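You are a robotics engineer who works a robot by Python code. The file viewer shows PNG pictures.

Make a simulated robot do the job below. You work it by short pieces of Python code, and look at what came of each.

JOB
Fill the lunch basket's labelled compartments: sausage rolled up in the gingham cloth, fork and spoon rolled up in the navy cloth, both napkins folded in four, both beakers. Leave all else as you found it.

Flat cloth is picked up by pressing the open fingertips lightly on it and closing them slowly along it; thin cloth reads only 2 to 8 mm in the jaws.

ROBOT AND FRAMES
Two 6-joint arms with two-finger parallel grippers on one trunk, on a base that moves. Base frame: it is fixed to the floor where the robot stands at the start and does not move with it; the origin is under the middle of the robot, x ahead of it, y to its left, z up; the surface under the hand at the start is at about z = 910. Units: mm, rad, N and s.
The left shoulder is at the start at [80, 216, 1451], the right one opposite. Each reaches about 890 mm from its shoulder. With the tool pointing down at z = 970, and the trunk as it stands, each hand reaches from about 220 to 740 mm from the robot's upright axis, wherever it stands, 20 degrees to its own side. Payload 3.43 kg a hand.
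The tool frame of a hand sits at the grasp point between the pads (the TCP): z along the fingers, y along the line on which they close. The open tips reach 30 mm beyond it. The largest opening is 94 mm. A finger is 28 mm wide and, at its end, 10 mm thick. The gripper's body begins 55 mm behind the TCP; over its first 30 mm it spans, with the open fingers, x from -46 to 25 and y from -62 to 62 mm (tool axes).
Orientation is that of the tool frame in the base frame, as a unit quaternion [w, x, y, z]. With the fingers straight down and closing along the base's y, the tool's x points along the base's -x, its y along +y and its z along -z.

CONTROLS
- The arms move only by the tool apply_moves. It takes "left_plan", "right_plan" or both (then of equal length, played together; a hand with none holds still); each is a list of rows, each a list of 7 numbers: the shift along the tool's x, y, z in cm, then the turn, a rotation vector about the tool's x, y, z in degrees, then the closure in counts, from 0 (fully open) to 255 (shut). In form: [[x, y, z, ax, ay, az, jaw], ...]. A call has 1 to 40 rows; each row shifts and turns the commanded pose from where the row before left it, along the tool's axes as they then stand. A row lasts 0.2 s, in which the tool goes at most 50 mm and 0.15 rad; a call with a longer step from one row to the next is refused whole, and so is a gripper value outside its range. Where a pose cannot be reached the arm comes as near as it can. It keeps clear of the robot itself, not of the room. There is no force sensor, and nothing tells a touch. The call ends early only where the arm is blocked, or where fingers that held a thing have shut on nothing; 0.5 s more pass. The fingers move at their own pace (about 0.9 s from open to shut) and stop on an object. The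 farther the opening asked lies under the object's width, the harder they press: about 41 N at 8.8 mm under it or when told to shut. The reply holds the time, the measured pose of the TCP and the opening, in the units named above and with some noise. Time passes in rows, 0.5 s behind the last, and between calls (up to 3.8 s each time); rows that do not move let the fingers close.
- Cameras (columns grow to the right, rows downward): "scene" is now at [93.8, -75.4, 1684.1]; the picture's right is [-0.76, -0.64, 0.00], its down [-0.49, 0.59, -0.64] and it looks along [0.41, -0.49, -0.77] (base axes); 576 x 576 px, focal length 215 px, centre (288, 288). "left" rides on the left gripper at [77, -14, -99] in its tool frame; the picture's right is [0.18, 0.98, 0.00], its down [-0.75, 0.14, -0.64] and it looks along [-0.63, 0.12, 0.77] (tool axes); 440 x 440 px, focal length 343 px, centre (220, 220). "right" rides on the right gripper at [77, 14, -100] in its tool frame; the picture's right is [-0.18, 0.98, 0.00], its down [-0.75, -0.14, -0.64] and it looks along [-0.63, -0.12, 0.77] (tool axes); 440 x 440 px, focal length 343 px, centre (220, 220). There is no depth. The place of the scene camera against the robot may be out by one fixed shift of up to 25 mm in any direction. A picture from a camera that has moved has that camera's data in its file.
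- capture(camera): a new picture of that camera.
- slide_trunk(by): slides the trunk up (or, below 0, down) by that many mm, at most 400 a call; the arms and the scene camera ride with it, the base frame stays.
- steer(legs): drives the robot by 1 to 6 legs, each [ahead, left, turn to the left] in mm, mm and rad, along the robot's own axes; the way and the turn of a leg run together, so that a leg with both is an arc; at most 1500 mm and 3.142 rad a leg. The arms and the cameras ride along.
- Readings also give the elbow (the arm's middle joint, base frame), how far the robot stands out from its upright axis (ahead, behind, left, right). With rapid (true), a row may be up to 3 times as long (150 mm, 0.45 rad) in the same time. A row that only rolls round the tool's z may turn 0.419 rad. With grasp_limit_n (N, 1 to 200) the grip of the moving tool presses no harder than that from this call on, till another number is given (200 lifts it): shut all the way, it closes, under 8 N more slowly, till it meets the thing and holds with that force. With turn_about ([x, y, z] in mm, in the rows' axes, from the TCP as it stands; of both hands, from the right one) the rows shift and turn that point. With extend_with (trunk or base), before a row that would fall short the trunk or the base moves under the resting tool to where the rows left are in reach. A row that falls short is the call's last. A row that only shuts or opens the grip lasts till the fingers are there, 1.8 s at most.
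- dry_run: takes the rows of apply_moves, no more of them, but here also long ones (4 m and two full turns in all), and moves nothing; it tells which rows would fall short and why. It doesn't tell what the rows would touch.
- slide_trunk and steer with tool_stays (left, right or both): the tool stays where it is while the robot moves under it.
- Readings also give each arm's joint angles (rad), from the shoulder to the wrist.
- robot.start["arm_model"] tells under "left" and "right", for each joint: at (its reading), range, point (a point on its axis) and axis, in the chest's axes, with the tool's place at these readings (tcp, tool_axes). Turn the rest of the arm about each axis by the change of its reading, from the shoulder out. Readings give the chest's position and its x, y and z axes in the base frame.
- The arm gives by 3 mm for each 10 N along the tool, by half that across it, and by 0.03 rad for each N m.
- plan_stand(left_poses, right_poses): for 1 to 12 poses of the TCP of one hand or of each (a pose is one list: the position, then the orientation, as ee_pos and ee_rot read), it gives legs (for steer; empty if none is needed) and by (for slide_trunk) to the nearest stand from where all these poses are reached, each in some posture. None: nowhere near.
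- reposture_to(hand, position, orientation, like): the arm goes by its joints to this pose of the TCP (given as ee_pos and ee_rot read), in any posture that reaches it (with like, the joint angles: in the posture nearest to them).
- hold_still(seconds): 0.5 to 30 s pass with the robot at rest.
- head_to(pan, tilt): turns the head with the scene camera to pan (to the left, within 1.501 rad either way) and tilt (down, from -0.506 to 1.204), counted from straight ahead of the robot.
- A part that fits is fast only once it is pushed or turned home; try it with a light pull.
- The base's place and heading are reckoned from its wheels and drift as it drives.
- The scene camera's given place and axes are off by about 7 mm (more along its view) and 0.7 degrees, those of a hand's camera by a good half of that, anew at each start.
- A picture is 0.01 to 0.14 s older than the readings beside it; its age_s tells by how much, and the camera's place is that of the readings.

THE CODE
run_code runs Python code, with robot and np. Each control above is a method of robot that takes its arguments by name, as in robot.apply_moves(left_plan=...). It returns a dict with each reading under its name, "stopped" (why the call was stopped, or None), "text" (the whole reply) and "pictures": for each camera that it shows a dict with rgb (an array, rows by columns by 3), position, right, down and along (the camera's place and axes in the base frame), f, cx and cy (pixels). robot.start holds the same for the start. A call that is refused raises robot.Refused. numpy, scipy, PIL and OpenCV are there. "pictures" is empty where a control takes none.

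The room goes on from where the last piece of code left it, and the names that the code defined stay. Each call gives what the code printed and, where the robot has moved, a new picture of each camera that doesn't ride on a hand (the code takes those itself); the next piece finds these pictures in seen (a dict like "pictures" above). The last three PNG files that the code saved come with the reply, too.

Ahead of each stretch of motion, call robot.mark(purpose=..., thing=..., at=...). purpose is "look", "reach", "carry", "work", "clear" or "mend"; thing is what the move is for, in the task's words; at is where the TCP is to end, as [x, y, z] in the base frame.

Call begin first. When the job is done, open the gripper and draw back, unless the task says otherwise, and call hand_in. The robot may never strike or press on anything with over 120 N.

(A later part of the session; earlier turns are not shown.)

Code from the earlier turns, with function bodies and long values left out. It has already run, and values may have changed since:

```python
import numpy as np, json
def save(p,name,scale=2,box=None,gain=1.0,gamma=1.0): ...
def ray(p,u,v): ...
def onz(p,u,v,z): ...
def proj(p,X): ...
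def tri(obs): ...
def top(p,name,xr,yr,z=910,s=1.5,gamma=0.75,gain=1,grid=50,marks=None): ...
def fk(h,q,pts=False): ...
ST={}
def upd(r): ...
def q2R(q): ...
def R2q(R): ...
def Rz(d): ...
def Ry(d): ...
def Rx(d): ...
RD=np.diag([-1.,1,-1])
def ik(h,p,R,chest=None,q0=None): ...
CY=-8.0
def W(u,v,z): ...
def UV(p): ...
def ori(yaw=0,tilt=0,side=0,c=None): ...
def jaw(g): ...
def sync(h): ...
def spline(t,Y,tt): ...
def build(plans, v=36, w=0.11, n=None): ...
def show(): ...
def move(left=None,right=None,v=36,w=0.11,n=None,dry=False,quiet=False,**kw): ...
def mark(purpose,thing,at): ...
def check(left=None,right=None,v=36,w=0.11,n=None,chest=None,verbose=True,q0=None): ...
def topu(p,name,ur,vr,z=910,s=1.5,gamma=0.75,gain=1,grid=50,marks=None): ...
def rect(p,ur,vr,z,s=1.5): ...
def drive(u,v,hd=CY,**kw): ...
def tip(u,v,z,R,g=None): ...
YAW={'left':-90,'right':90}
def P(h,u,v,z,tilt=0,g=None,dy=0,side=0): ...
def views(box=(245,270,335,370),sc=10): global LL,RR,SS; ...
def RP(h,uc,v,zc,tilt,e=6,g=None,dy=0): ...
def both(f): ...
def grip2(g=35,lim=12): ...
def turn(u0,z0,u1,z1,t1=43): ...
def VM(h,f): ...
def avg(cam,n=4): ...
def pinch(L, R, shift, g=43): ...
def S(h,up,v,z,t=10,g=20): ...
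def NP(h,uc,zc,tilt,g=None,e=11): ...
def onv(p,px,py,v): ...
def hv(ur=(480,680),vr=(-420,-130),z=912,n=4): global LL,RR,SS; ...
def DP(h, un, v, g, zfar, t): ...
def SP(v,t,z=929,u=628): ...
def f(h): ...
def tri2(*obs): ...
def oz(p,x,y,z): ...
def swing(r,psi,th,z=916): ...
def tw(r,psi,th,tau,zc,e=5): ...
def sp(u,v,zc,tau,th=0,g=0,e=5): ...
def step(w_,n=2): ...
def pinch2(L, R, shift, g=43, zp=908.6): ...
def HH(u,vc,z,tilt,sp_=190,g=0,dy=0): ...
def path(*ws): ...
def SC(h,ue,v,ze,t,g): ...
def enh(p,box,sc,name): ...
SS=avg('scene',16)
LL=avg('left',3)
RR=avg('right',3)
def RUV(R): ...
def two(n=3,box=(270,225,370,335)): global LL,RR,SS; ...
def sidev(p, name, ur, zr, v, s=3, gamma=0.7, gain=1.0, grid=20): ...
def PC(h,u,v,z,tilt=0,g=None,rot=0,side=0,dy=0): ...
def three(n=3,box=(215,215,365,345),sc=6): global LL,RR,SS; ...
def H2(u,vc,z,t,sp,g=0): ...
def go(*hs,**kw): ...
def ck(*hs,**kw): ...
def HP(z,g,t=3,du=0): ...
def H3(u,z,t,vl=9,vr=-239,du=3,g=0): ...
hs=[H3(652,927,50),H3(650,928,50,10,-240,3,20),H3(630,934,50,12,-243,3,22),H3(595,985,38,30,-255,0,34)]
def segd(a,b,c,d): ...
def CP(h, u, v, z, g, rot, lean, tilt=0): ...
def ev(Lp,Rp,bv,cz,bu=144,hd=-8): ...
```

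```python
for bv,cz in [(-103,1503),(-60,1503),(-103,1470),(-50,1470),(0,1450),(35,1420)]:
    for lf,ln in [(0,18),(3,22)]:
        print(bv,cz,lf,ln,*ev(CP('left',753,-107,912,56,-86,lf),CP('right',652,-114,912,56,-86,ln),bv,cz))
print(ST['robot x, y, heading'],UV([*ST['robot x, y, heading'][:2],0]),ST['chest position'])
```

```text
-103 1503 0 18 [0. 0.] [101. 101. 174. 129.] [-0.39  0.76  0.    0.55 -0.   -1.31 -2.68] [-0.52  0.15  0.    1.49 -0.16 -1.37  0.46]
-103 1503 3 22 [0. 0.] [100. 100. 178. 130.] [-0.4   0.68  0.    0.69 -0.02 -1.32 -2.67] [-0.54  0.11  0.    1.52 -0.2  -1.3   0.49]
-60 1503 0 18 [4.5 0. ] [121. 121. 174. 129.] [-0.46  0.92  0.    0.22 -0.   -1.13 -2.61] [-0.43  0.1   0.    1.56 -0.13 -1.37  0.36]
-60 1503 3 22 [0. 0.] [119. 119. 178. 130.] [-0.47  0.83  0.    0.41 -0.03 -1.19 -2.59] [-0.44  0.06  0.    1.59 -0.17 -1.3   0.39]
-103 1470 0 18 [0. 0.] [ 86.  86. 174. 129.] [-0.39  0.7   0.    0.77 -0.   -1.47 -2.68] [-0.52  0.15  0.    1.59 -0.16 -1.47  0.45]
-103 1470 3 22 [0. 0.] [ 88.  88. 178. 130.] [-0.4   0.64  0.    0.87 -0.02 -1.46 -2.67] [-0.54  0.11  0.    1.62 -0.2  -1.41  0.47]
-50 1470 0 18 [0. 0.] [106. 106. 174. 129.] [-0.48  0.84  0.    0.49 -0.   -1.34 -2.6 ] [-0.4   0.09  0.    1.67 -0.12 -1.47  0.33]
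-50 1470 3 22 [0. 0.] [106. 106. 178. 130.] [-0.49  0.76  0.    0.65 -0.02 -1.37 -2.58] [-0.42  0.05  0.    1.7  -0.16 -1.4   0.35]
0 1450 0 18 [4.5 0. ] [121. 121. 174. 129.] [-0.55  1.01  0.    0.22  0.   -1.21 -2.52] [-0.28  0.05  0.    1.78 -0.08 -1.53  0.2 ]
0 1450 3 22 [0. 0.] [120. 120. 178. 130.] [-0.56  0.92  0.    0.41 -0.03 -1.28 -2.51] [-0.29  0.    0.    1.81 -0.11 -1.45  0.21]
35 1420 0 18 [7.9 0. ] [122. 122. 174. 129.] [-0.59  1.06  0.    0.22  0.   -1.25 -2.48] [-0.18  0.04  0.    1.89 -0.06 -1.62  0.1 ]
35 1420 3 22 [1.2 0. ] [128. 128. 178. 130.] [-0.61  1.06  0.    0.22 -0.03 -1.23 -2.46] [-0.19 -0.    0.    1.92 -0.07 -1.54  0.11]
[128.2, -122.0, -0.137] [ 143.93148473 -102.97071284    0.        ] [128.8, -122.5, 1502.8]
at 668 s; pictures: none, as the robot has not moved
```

```python
def PAIR(uc,vc,z,rot,t=0,g=0,s=50.5,aL=3,aR=22,dzR=0):
    d=np.array([-np.sin(np.radians(rot)),np.cos(np.radians(rot))])*s
    return (PC('left',uc+d[0],vc+d[1],z,t,g,rot,aL),PC('right',uc-d[0],vc-d[1],z+dzR,t,g,rot,aR))
pth=[(702,-110,912,-86,0),(702,-110,960,-84,0),(702,-108,1010,-72,3),(705,-100,1055,-48,12),(715,-80,1085,-20,24),(740,-50,1100,0,32)]
for bv,cz in [(-103,1503),(-65,1503),(0,1450)]:
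    print(bv,cz)
    for a in pth: print('  ',a,*ev(*PAIR(*a),bv,cz))
```

```text
-103 1503
   (702, -110, 912, -86, 0) [0. 0.] [103. 103. 177. 130.] [-0.4   0.68  0.    0.69 -0.02 -1.33 -2.66] [-0.53  0.11  0.    1.53 -0.17 -1.29  0.48]
   (702, -110, 960, -84, 0) [0. 0.] [ 93.  93. 177. 130.] [-0.4   0.63  0.    0.94 -0.03 -1.52 -2.64] [-0.52  0.1   0.    1.68 -0.15 -1.43  0.41]
   (702, -108, 1010, -72, 3) [0. 0.] [112. 111. 177. 130.] [-0.37  0.58  0.    1.19  0.01 -1.69 -2.46] [-0.48  0.11  0.    1.83 -0.11 -1.57  0.14]
   (705, -100, 1055, -48, 12) [0. 0.] [154. 148. 177. 130.] [-0.31  0.46  0.    1.51  0.06 -1.76 -2.08] [-0.43  0.14  0.    1.93 -0.07 -1.64 -0.36]
   (715, -80, 1085, -20, 24) [0. 0.] [177. 170. 177. 130.] [-0.29  0.3   0.    1.81 -0.03 -1.69 -1.63] [-0.37  0.16  0.    1.95  0.04 -1.55 -0.93]
   (740, -50, 1100, 0, 32) [0. 0.] [178. 170. 177. 130.] [-0.31  0.24  0.    1.89 -0.21 -1.61 -1.31] [-0.31  0.25  0.    1.83  0.21 -1.45 -1.33]
-65 1503
   (702, -110, 912, -86, 0) [0. 0.] [118. 118. 177. 130.] [-0.46  0.8   0.    0.47 -0.03 -1.22 -2.6 ] [-0.44  0.06  0.    1.59 -0.14 -1.29  0.39]
   (702, -110, 960, -84, 0) [0. 0.] [104. 104. 177. 130.] [-0.46  0.7   0.    0.81 -0.03 -1.47 -2.57] [-0.43  0.05  0.    1.74 -0.12 -1.43  0.32]
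   (702, -108, 1010, -72, 3) [0. 0.] [121. 120. 177. 130.] [-0.43  0.63  0.    1.1   0.   -1.65 -2.39] [-0.39  0.07  0.    1.88 -0.08 -1.57  0.05]
   (705, -100, 1055, -48, 12) [0. 0.] [160. 154. 177. 130.] [-0.38  0.49  0.    1.46  0.05 -1.74 -2.01] [-0.34  0.1   0.    1.98 -0.03 -1.64 -0.45]
   (715, -80, 1085, -20, 24) [0. 0.] [178. 170. 177. 130.] [-0.37  0.33  0.    1.77 -0.06 -1.68 -1.56] [-0.27  0.13  0.    1.99  0.09 -1.57 -1.01]
   (740, -50, 1100, 0, 32) [0. 0.] [178. 170. 177. 130.] [-0.39  0.28  0.    1.85 -0.25 -1.61 -1.24] [-0.23  0.23  0.    1.87  0.26 -1.48 -1.4 ]
0 1450
   (702, -110, 912, -86, 0) [0. 0.] [123. 123. 177. 130.] [-0.56  0.91  0.    0.42 -0.03 -1.29 -2.5 ] [-0.27 -0.    0.    1.82 -0.08 -1.44  0.2 ]
   (702, -110, 960, -84, 0) [0. 0.] [113. 113. 177. 130.] [-0.56  0.82  0.    0.75 -0.03 -1.53 -2.48] [-0.26  0.02  0.    1.95 -0.06 -1.59  0.14]
   (702, -108, 1010, -72, 3) [0. 0.] [133. 130. 177. 130.] [-0.53  0.75  0.    1.04 -0.   -1.72 -2.3 ] [-0.22  0.07  0.    2.06 -0.01 -1.74 -0.11]
   (705, -100, 1055, -48, 12) [0. 0.] [167. 159. 177. 130.] [-0.49  0.62  0.    1.42  0.02 -1.82 -1.91] [-0.16  0.13  0.    2.13  0.04 -1.82 -0.59]
   (715, -80, 1085, -20, 24) [0. 0.] [178. 170. 177. 130.] [-0.5   0.46  0.    1.74 -0.12 -1.79 -1.46] [-0.1   0.18  0.    2.12  0.18 -1.76 -1.12]
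   (740, -50, 1100, 0, 32) [0. 0.] [178. 170. 177. 130.] [-0.53  0.41  0.    1.82 -0.32 -1.75 -1.17] [-0.07  0.27  0.    1.99  0.35 -1.67 -1.47]
at 668 s; pictures: none, as the robot has not moved
```

```python
mark('reach','first napkin (centre line of the strip)',PAIR(702,-110,912,-86)[0][0])
drive(143,0)
hs=[PAIR(640,-45,1005,-32,22,44,s=112,aL=1,aR=8),PAIR(680,-85,1018,-62,8,52,s=76,aL=2,aR=16),PAIR(702,-110,1020,-86,0,56)]
ck(*hs)
r=go(*hs,dry=True)
```

```text
stopped None base uv [143.5   1.7   0. ] -8.25 chest [142.4, -16.3, 1502.8]
left 17 rows; bad [] [] qmin [-0.56 -0.32  0.    0.75 -0.23 -1.63 -2.51] qmax [-0.3   0.83  0.    2.08  0.08 -1.13 -1.2 ] maxstep 0.12 elbow zmin 1138
right 17 rows; bad [] [] qmin [-0.33 -0.33  0.    1.96 -0.22 -1.71 -1.28] qmax [-0.27  0.03  0.    2.12 -0.07 -1.12  0.18] maxstep 0.1 elbow zmin 1139
17 rows; every row is in reach
at 669 s; pictures: scene
```

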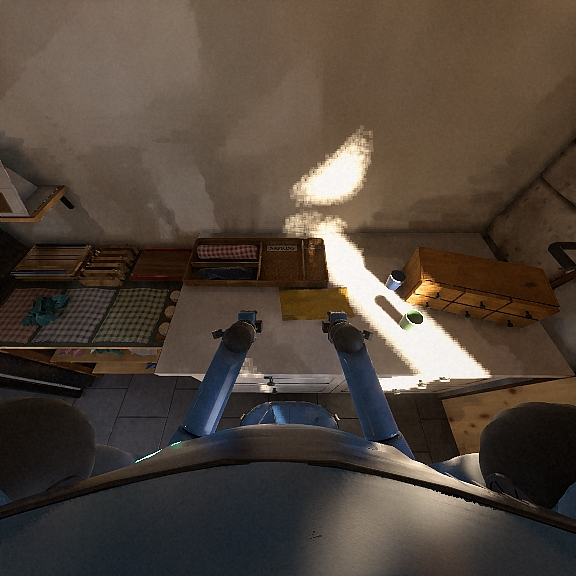

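```python
r=robot.hold_still(seconds=0.5); upd(r); sync('left'); sync('right')
print(UV([*ST['robot x, y, heading'][:2],0]),np.degrees(ST['robot x, y, heading'][2]))
S5=avg('scene',10)
topu(S5,'a.png',(580,830),(-320,100),916,3,grid=25)
save(S5,'b.png',6,box=(0,230,180,400),gamma=0.65)
```

```text
[142.62001936  -1.66735624   0.        ] -7.849521793292279
at 670 s; pictures: scene, a.png, b.png
```

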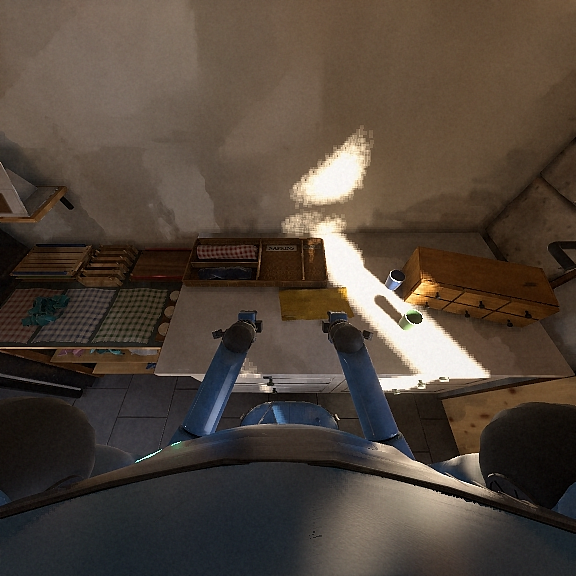

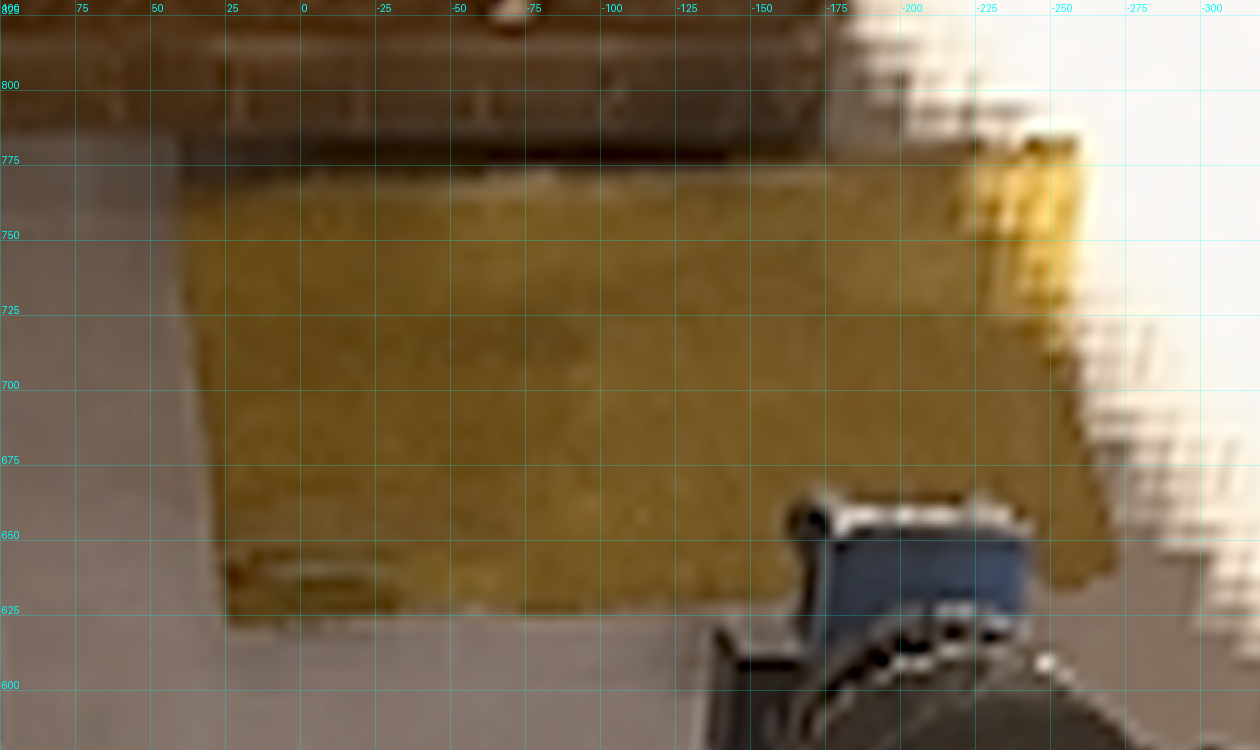

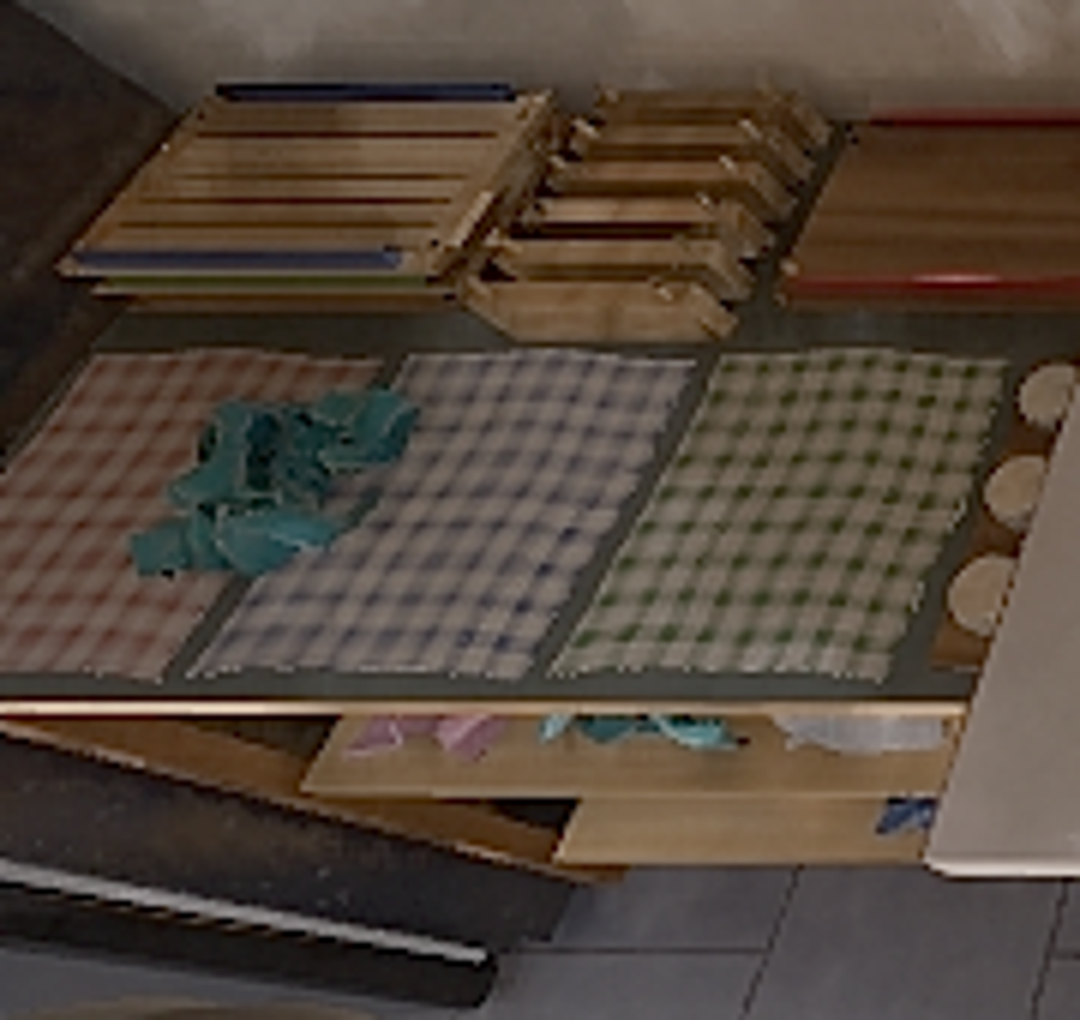

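```python
hs=[PAIR(640,-45,1005,-32,22,44,s=112,aL=1,aR=8),PAIR(680,-85,1018,-62,8,52,s=76,aL=2,aR=16),PAIR(702.5,-112,1018,-85.5,0,56)]
go(*hs,quiet=True)
r=robot.slide_trunk(by=-53); upd(r); sync('left'); sync('right'); show()
print(ST['chest position'])
three(3,box=(235,215,385,345))
print(go(PAIR(702.5,-112,915,-85.5,0,56,dzR=4),dry=True)['stopped'])
```

```text
left uvz [ 751.  -108.5  995.5] err [0. 0. 0.] rot err [0. 0. 0.] gap 56.2 q [-0.56  0.83  0.    0.76 -0.03 -1.54 -2.5 ]
right uvz [ 640.7 -117.8  993.6] err [0. 0. 0.] rot err [0. 0. 0.] gap 54.8 q [-0.26  0.03  0.    1.96 -0.07 -1.61  0.16]
[141.6, -19.5, 1450.3]
2 rows; every row is in reach
None
at 675 s; pictures: scene, a.png, b.png
```

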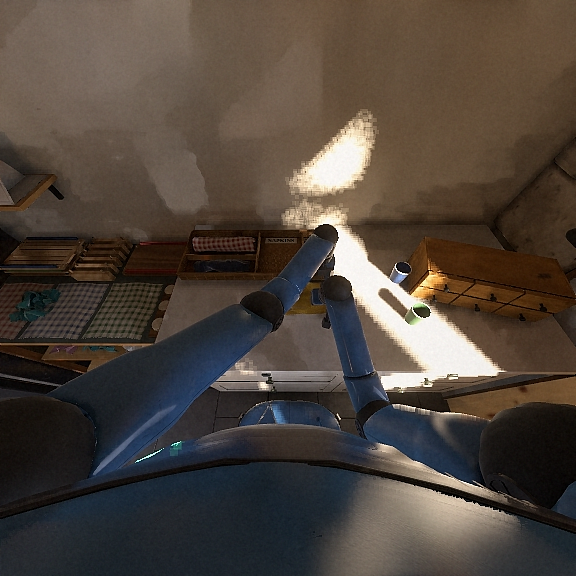

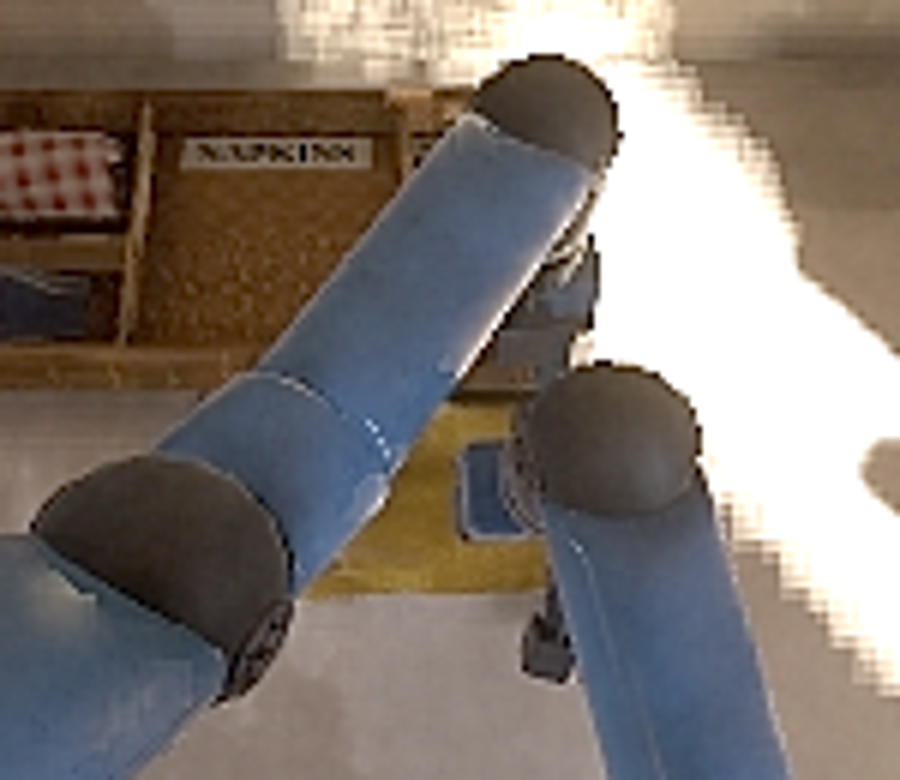

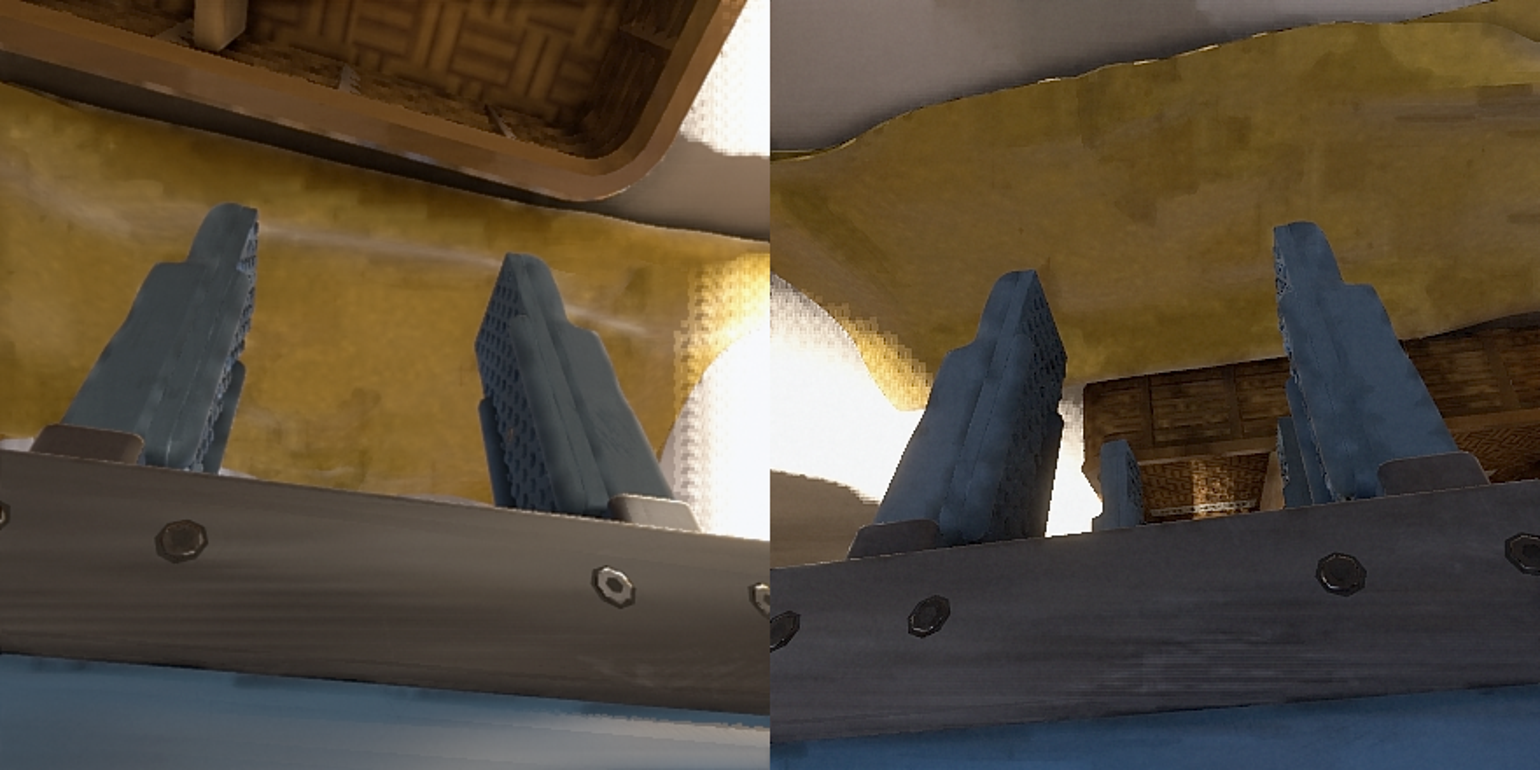

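```python
print('near edge',oz(RR,(1150-770)/1.75,62/1.75,914),oz(RR,(1000-770)/1.75,90/1.75,914),'far right corner',oz(RR,(893-770)/1.75,408/1.75,916),'far edge',oz(RR,(1170-770)/1.75,372/1.75,918))
print('fold edge',oz(LL,400/1.75,172/1.75,917),oz(LL,250/1.75,135/1.75,917),'rim',oz(LL,400/1.75,157/1.75,950),oz(LL,250/1.75,118/1.75,950))
print('right end',oz(LL,680/1.75,400/1.75,916),oz(RR,(820-770)/1.75,310/1.75,916))
```

```text
near edge [ 622.1 -113.5  914. ] [ 624.4 -152.4  914. ] far right corner [ 782.4 -257.   916. ] far edge [ 772.6 -119.1  918. ]
fold edge [ 765.1 -112.6  917. ] [764.2 -67.9 917. ] rim [ 778.3 -107.7  950. ] [777.9 -71.6 950. ]
right end [ 707.8 -243.3  916. ] [ 701.  -245.5  916. ]
at 675 s; pictures: none, as the robot has not moved
```

```python
c0=(699.5,-112)
go(PAIR(*c0,925,-85.5,0,56,dzR=4.3),PAIR(*c0,910,-85.5,0,56,dzR=4.3),v=[22,7])
go(PAIR(*c0,910,-85.5,0,0,dzR=4.3),n=[10],grasp_limit_n=200)
three(3,box=(235,215,385,345))
```

```text
5 rows t= 676.2
left uvz [ 748.3 -108.7  942.2] err [ 0.  -0.6  2.2] rot err [ 0.2 -0.2 -0. ] gap 56.2 q [-0.56  0.92  0.    0.41 -0.04 -1.28 -2.49]
right uvz [ 638.1 -116.7  944.6] err [0.1 0.1 2.5] rot err [-0.  -0.1  0.1] gap 54.8 q [-0.27 -0.    0.    1.84 -0.07 -1.45  0.18]
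10 rows t= 680.6
left uvz [ 748.  -108.9  942.8] err [-0.2 -0.7  2.8] rot err [-0.   0.   0.2] gap 3.0 q [-0.56  0.92  0.    0.41 -0.03 -1.29 -2.49]
right uvz [ 637.9 -116.3  944.8] err [-0.1  0.6  2.7] rot err [-0.  -0.4 -0.1] gap 3.7 q [-0.27 -0.    0.    1.84 -0.07 -1.45  0.18]
at 681 s; pictures: scene, a.png, b.png
```

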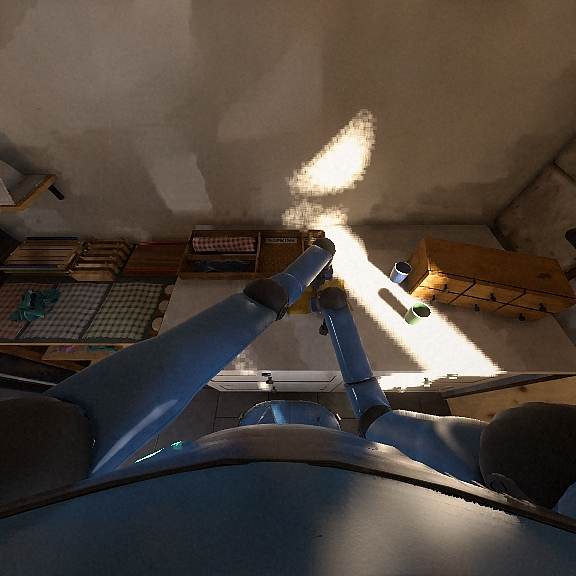

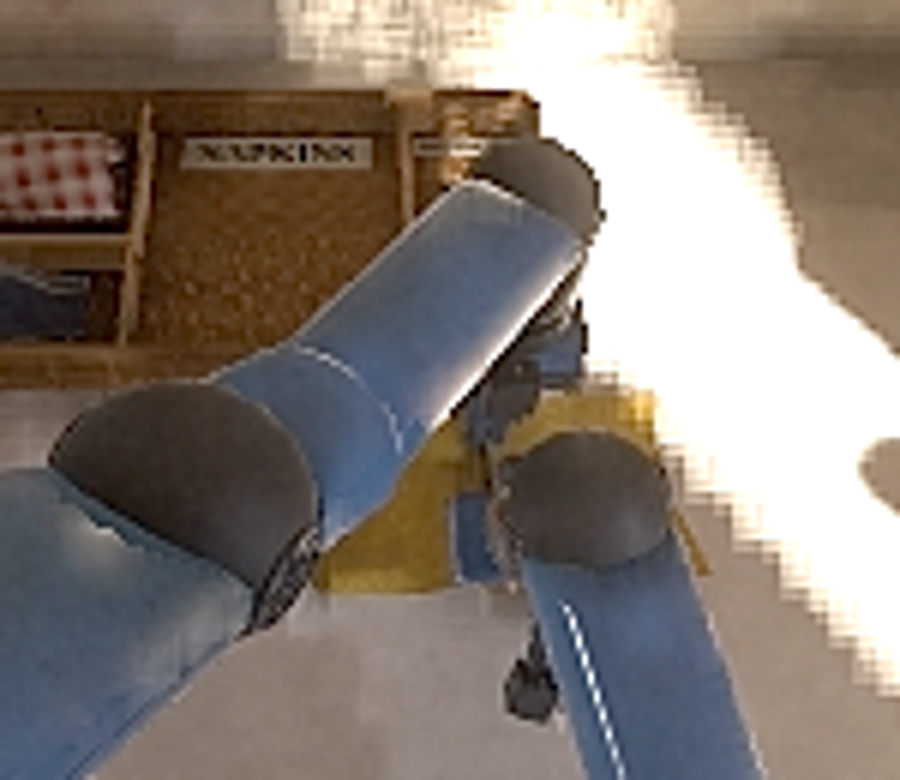

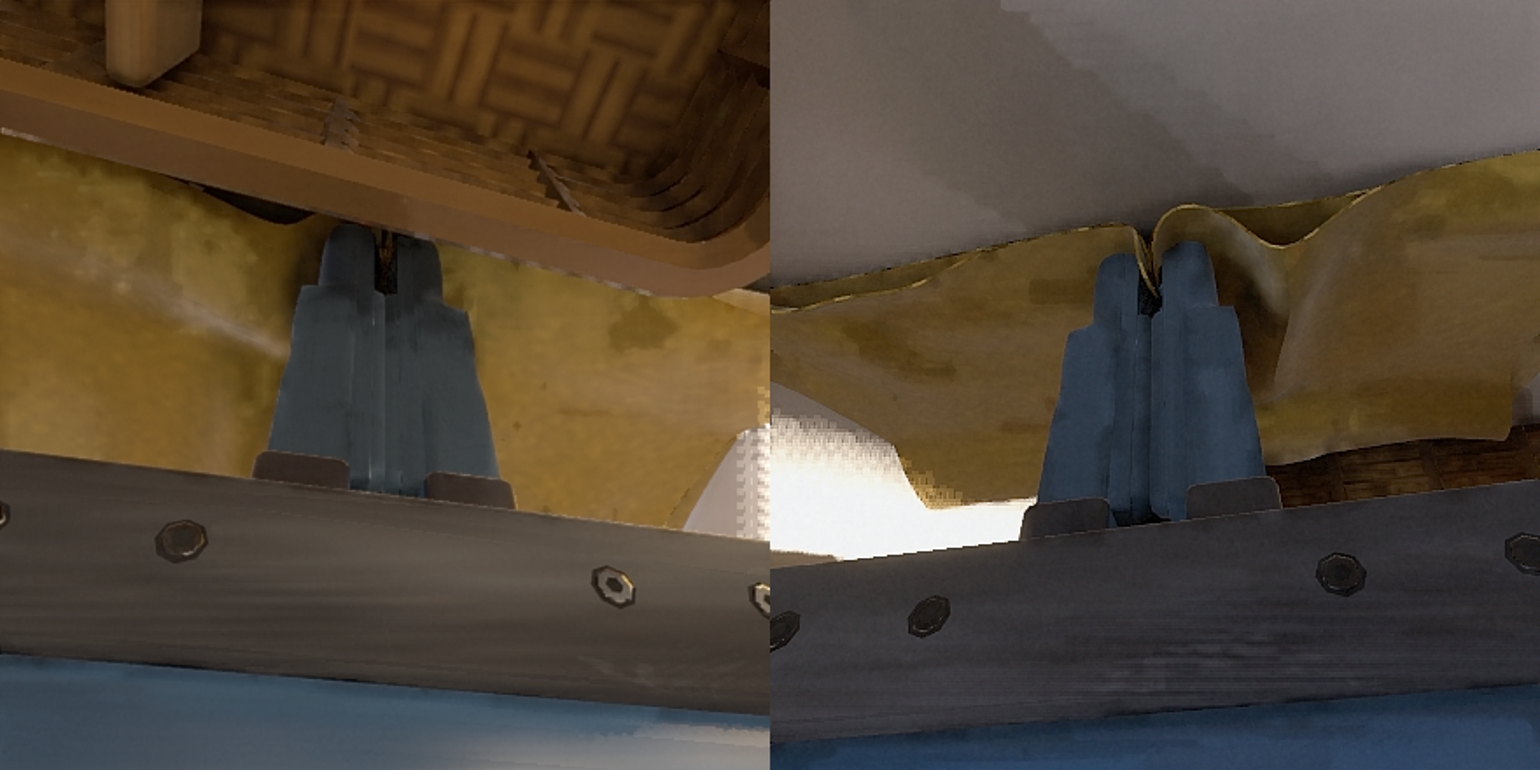

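```python
pth=[(697,-112,955,-84,0),(694,-110,1008,-74,3),(695,-100,1055,-50,12),(700,-70,1085,-22,24),(712,-25,1100,0,32)]
hs=[PAIR(*a,dzR=2) for a in pth]
ck(*hs)
r=go(*hs,dry=True,v=20,w=0.1)
if 'every row' in r['text']:
    mark('work','first napkin (second fold)',hs[-1][0][0])
    go(*hs,v=20,w=0.1)
    robot.hold_still(seconds=1.0)
    three(3,box=(225,215,375,345))
```

```text
left 18 rows; bad [] [] qmin [-0.56  0.33  0.    0.36 -0.31 -1.83 -2.49] qmax [-0.49  0.94  0.    1.95  0.03 -1.26 -1.2 ] maxstep 0.21 elbow zmin 1120
right 18 rows; bad [] [] qmin [-0.27 -0.    0.    1.83 -0.07 -1.83 -1.41] qmax [-0.14  0.22  0.    2.18  0.31 -1.45  0.18] maxstep 0.12 elbow zmin 1088
22 rows; every row is in reach
22 rows t= 685.7
left uvz [ 696.3   22.5 1125.7] err [ 0.2 -1.4  0.3] rot err [0.1 0.1 0. ] gap 3.0 q [-0.51  0.33  0.    1.95 -0.32 -1.8  -1.2 ]
right uvz [ 698.   -86.  1124.8] err [ 0.7  0.7 -0.8] rot err [ 0.1  0.2 -0.2] gap 3.0 q [-0.14  0.22  0.    2.07  0.31 -1.69 -1.4 ]
at 687 s; pictures: scene, a.png, b.png
```

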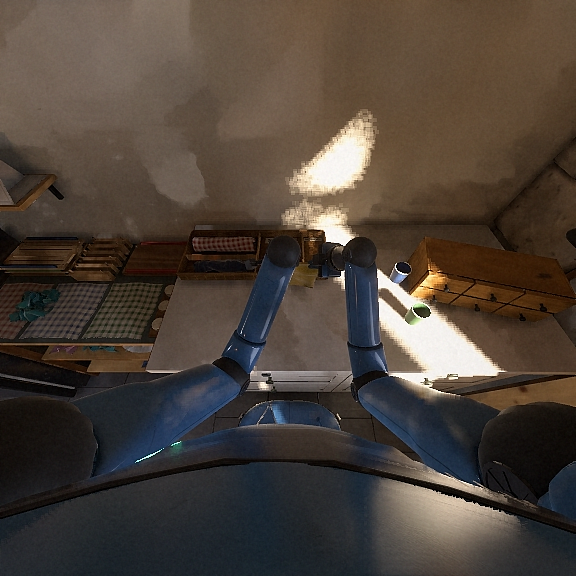

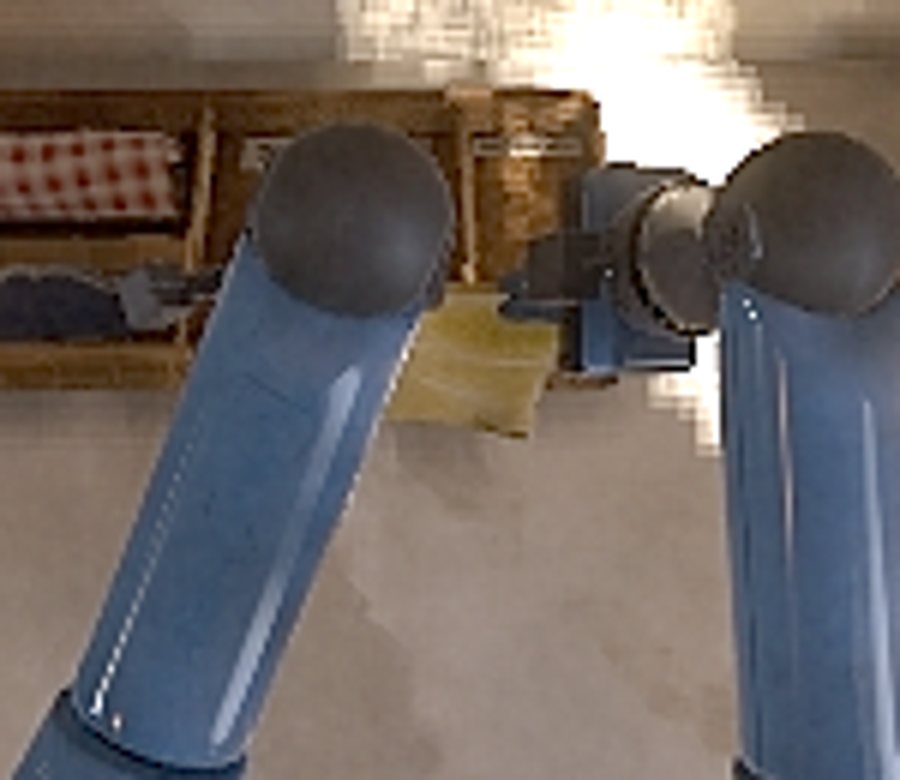

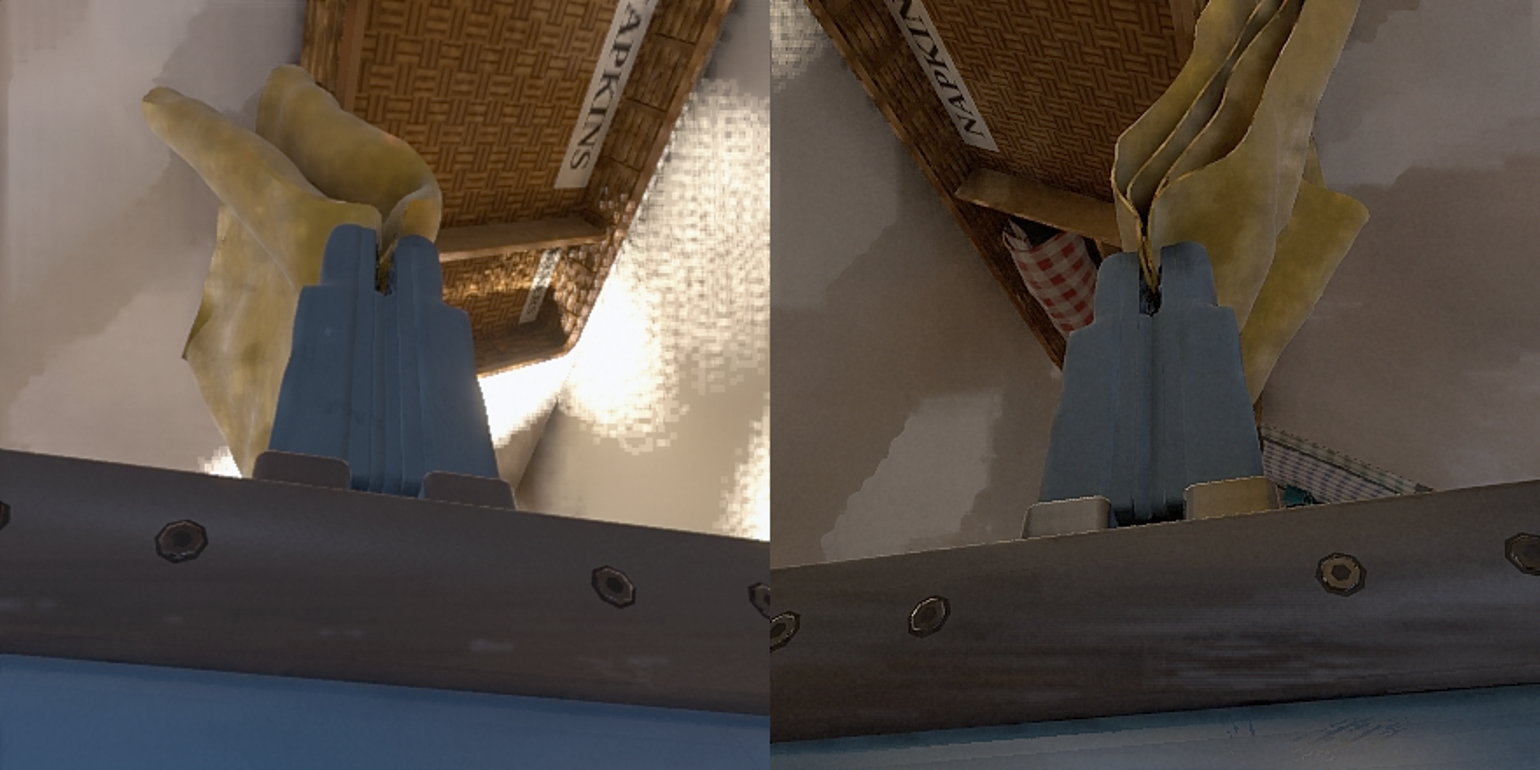

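```python
topu(S5,'a.png',(760,1100),(-200,180),916,2.6,grid=25)
topu(S5,'b.png',(760,1100),(-200,180),948,2.6,grid=25)
pth=[(850,20,1105,0,42),(990,37,1095,0,52),(1008,37,1066,0,53),(930,37,1000,0,42),(845,37,936,0,30)]
hs=[PAIR(*a,dzR=2) for a in pth]
ck(*hs)
r=go(*hs,dry=True,v=22,w=0.1)
```

```text
left 15 rows; bad [] [] qmin [-0.51  0.33  0.    0.75 -0.36 -1.8  -1.28] qmax [-0.23  0.84  0.    1.95 -0.2  -0.72 -1.15] maxstep 0.23 elbow zmin 1120
right 15 rows; bad [] [] qmin [-0.22  0.22  0.    0.61  0.26 -1.69 -1.82] qmax [-0.14  0.9   0.    2.07  0.43 -0.6  -1.41] maxstep 0.29 elbow zmin 1105
26 rows; every row is in reach
at 687 s; pictures: scene, a.png, b.png
```

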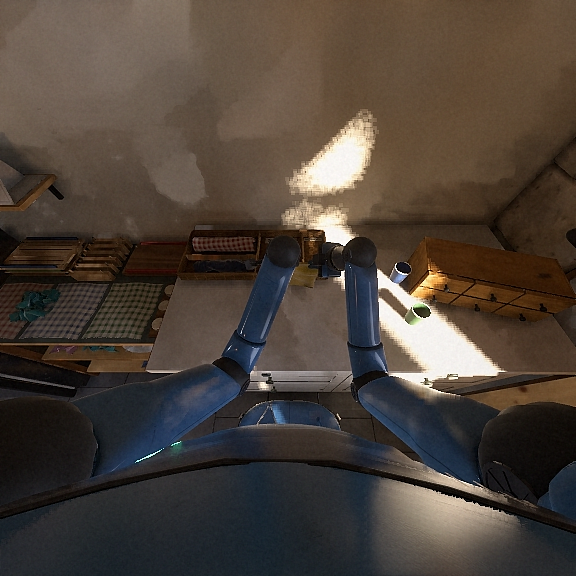

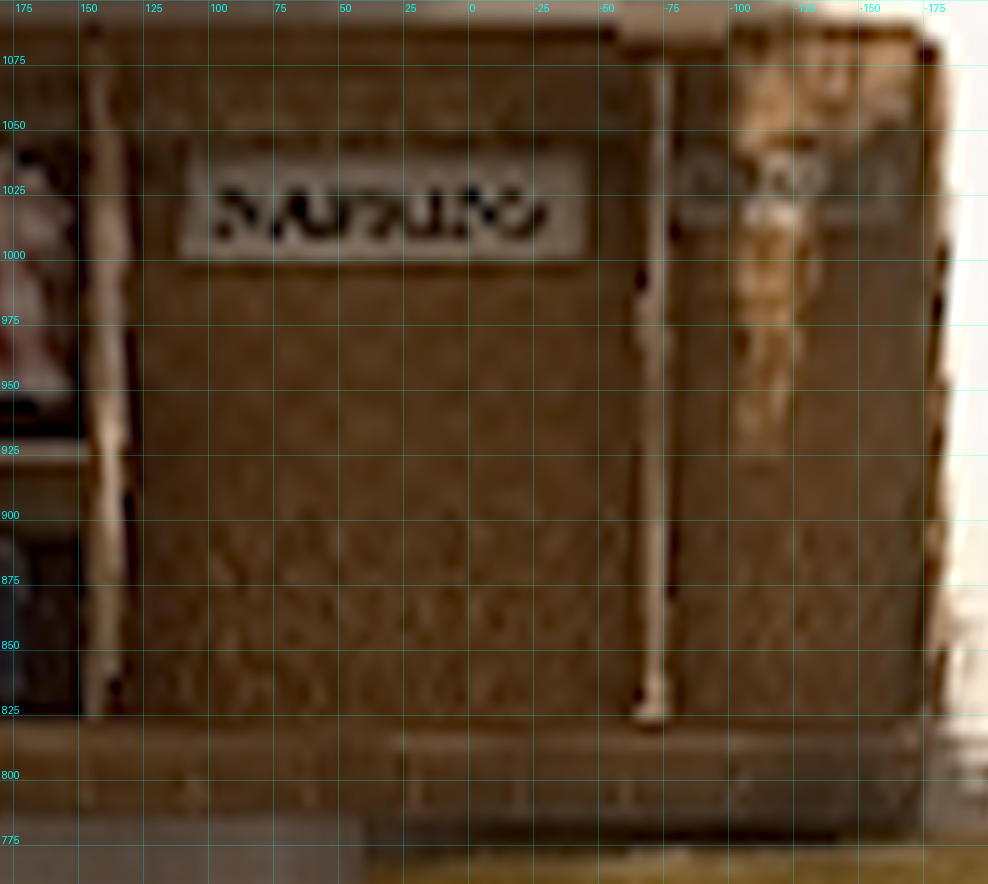

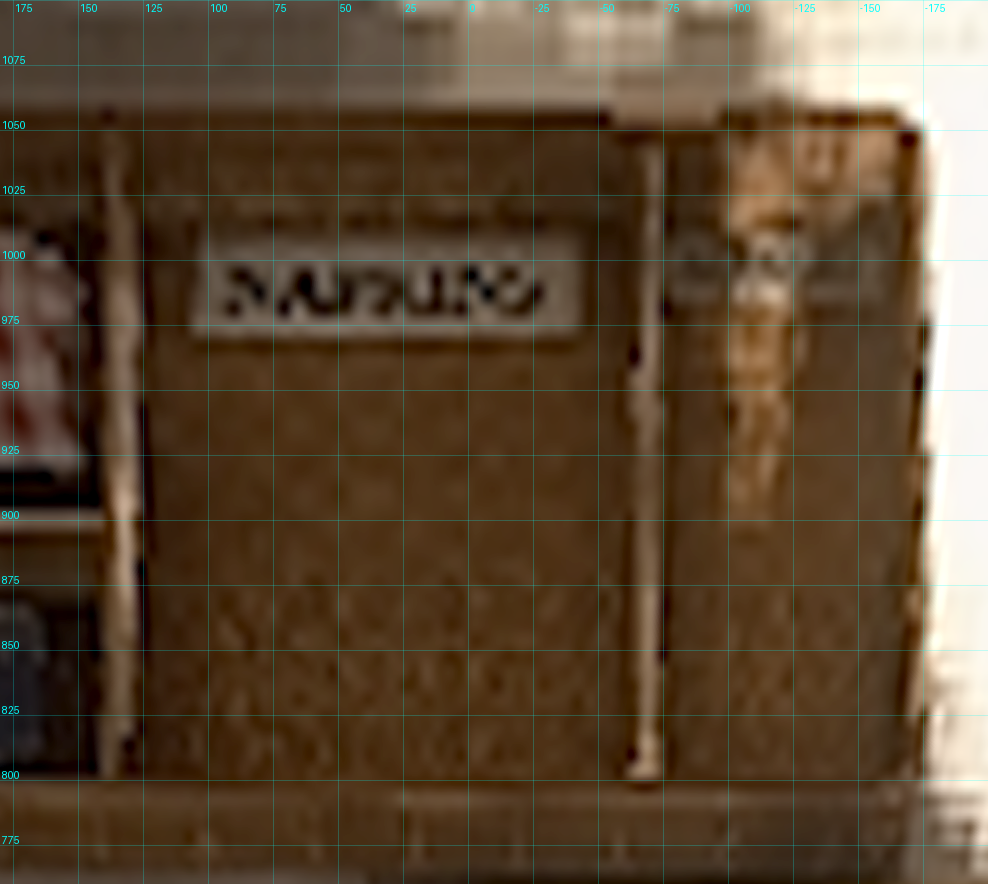

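```python
pth=[(850,20,1108,0,42),(995,39,1090,0,52)]
hs=[PAIR(*a,dzR=2) for a in pth]
mark('carry','first napkin',PAIR(845,39,936,0,30)[0][0])
go(*hs,v=26,w=0.1)
robot.hold_still(seconds=1.0)
three(3,box=(225,190,375,320))
```

```text
12 rows t= 689.5
left uvz [ 972.1   86.7 1109.4] err [ 0.7 -1.2  1. ] rot err [ 0.4  0.  -0. ] gap 3.0 q [-0.23  0.79  0.    0.94 -0.32 -0.87 -1.22]
right uvz [ 974.2  -22.4 1106.7] err [ 1.1  0.3 -2.4] rot err [0.2 0.1 0.3] gap 3.0 q [-0.19  0.83  0.    0.83  0.35 -0.75 -1.71]
at 691 s; pictures: scene, a.png, b.png
```

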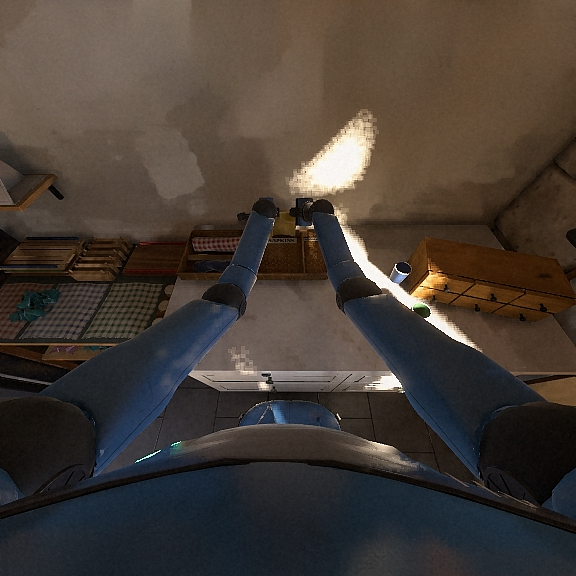

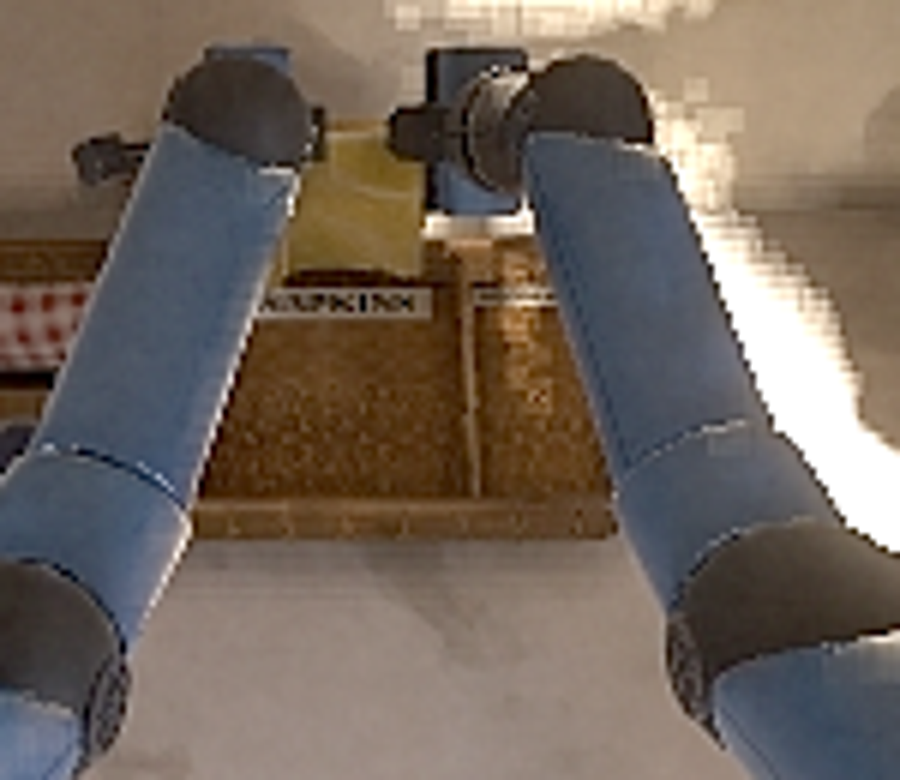

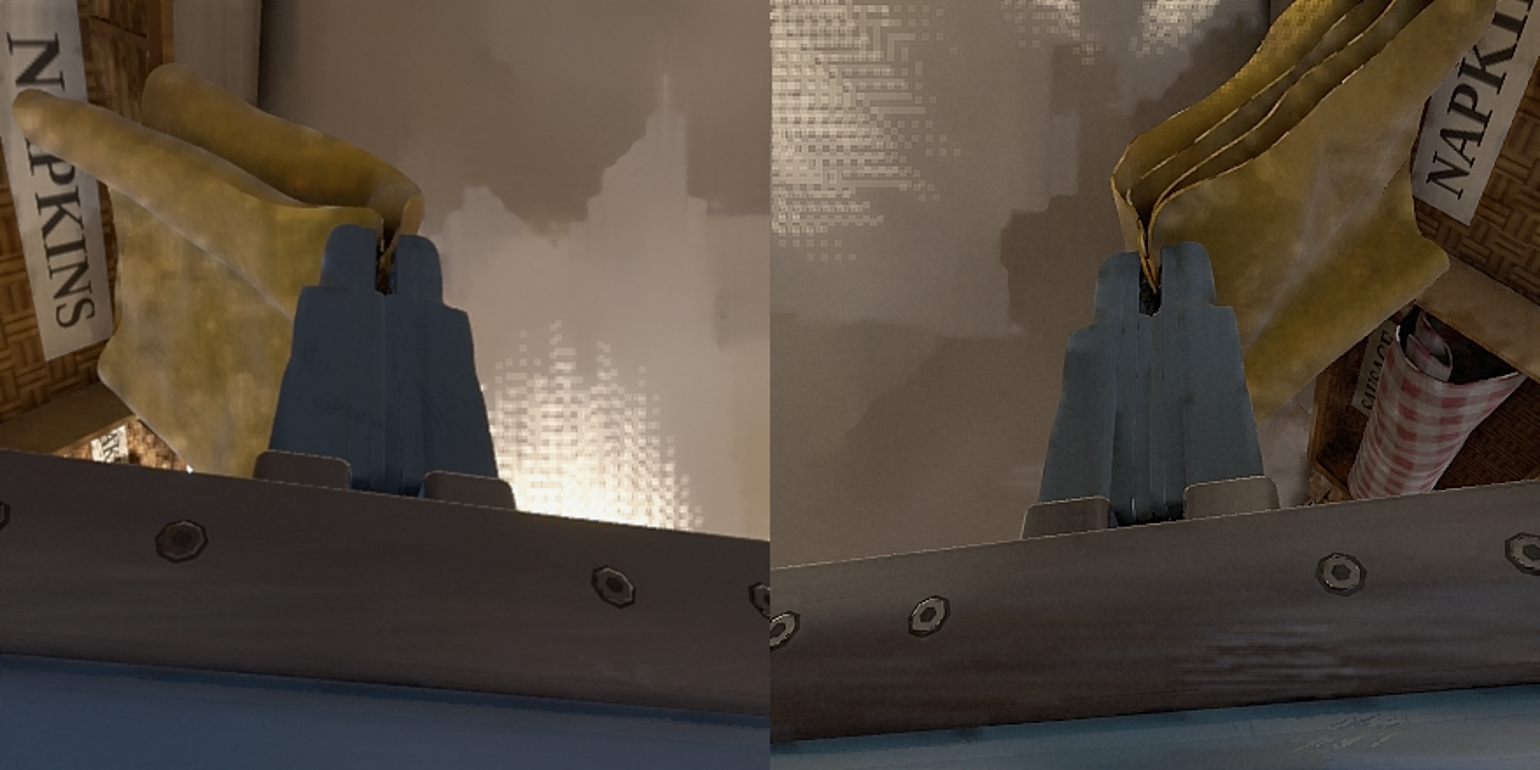

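```python
for z in (955,965,975):
    print(z,'near',oz(LL,18/1.75,97/1.75,z),'far',oz(LL,160/1.75,68/1.75,z),'nearR',oz(LL,100/1.75,372/1.75,z))
print(tri2((LL,18/1.75,97/1.75),(RR,(1447-770)/1.75,262/1.75)))
print('rim',oz(LL,150/1.75,20/1.75,950),oz(LL,175/1.75,20/1.75,950))
```

```text
955 near [981.8  95.9 955. ] far [1034.1  103.3  955. ] nearR [996.9 -18.8 955. ]
965 near [977.1  98.7 965. ] far [1026.8  105.8  965. ] nearR [991.4 -10.4 965. ]
975 near [972.4 101.6 975. ] far [1019.6  108.3  975. ] nearR [986.   -2.1 975. ]
(array([981.9,  95.5, 953.8]), array([0.5, 0.5]))
rim [1034.3  117.7  950. ] [1044.9  118.   950. ]
at 691 s; pictures: none, as the robot has not moved
```

```python
pth=[(984,39,1066,0,51),(963,39,1047,0,48),(902,39,1000,0,40),(840,39,944,0,30)]
hs=[PAIR(*a,dzR=3) for a in pth]
ck(*hs)
go(*hs,v=14,w=0.1)
three(3,box=(225,200,375,330))
```

```text
left 8 rows; bad [] [] qmin [-0.27  0.47  0.    0.95 -0.31 -1.21 -1.26] qmax [-0.23  0.79  0.    1.23 -0.2  -0.85 -1.21] maxstep 0.06 elbow zmin 1144
right 8 rows; bad [] [] qmin [-0.23  0.48  0.    0.85  0.3  -1.08 -1.7 ] qmax [-0.19  0.82  0.    1.17  0.35 -0.74 -1.51] maxstep 0.07 elbow zmin 1146
16 rows t= 694.2
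left uvz [825.5  87.5 970.9] err [ 0.4 -0.4  1. ] rot err [-0.  -0.4 -0. ] gap 3.0 q [-0.27  0.47  0.    1.23 -0.2  -1.2  -1.26]
right uvz [826.3 -22.2 970. ] err [ 0.2  0.5 -1.1] rot err [-0.1 -0.1 -0.1] gap 3.0 q [-0.23  0.48  0.    1.16  0.3  -1.08 -1.51]
at 694 s; pictures: scene, a.png, b.png
```

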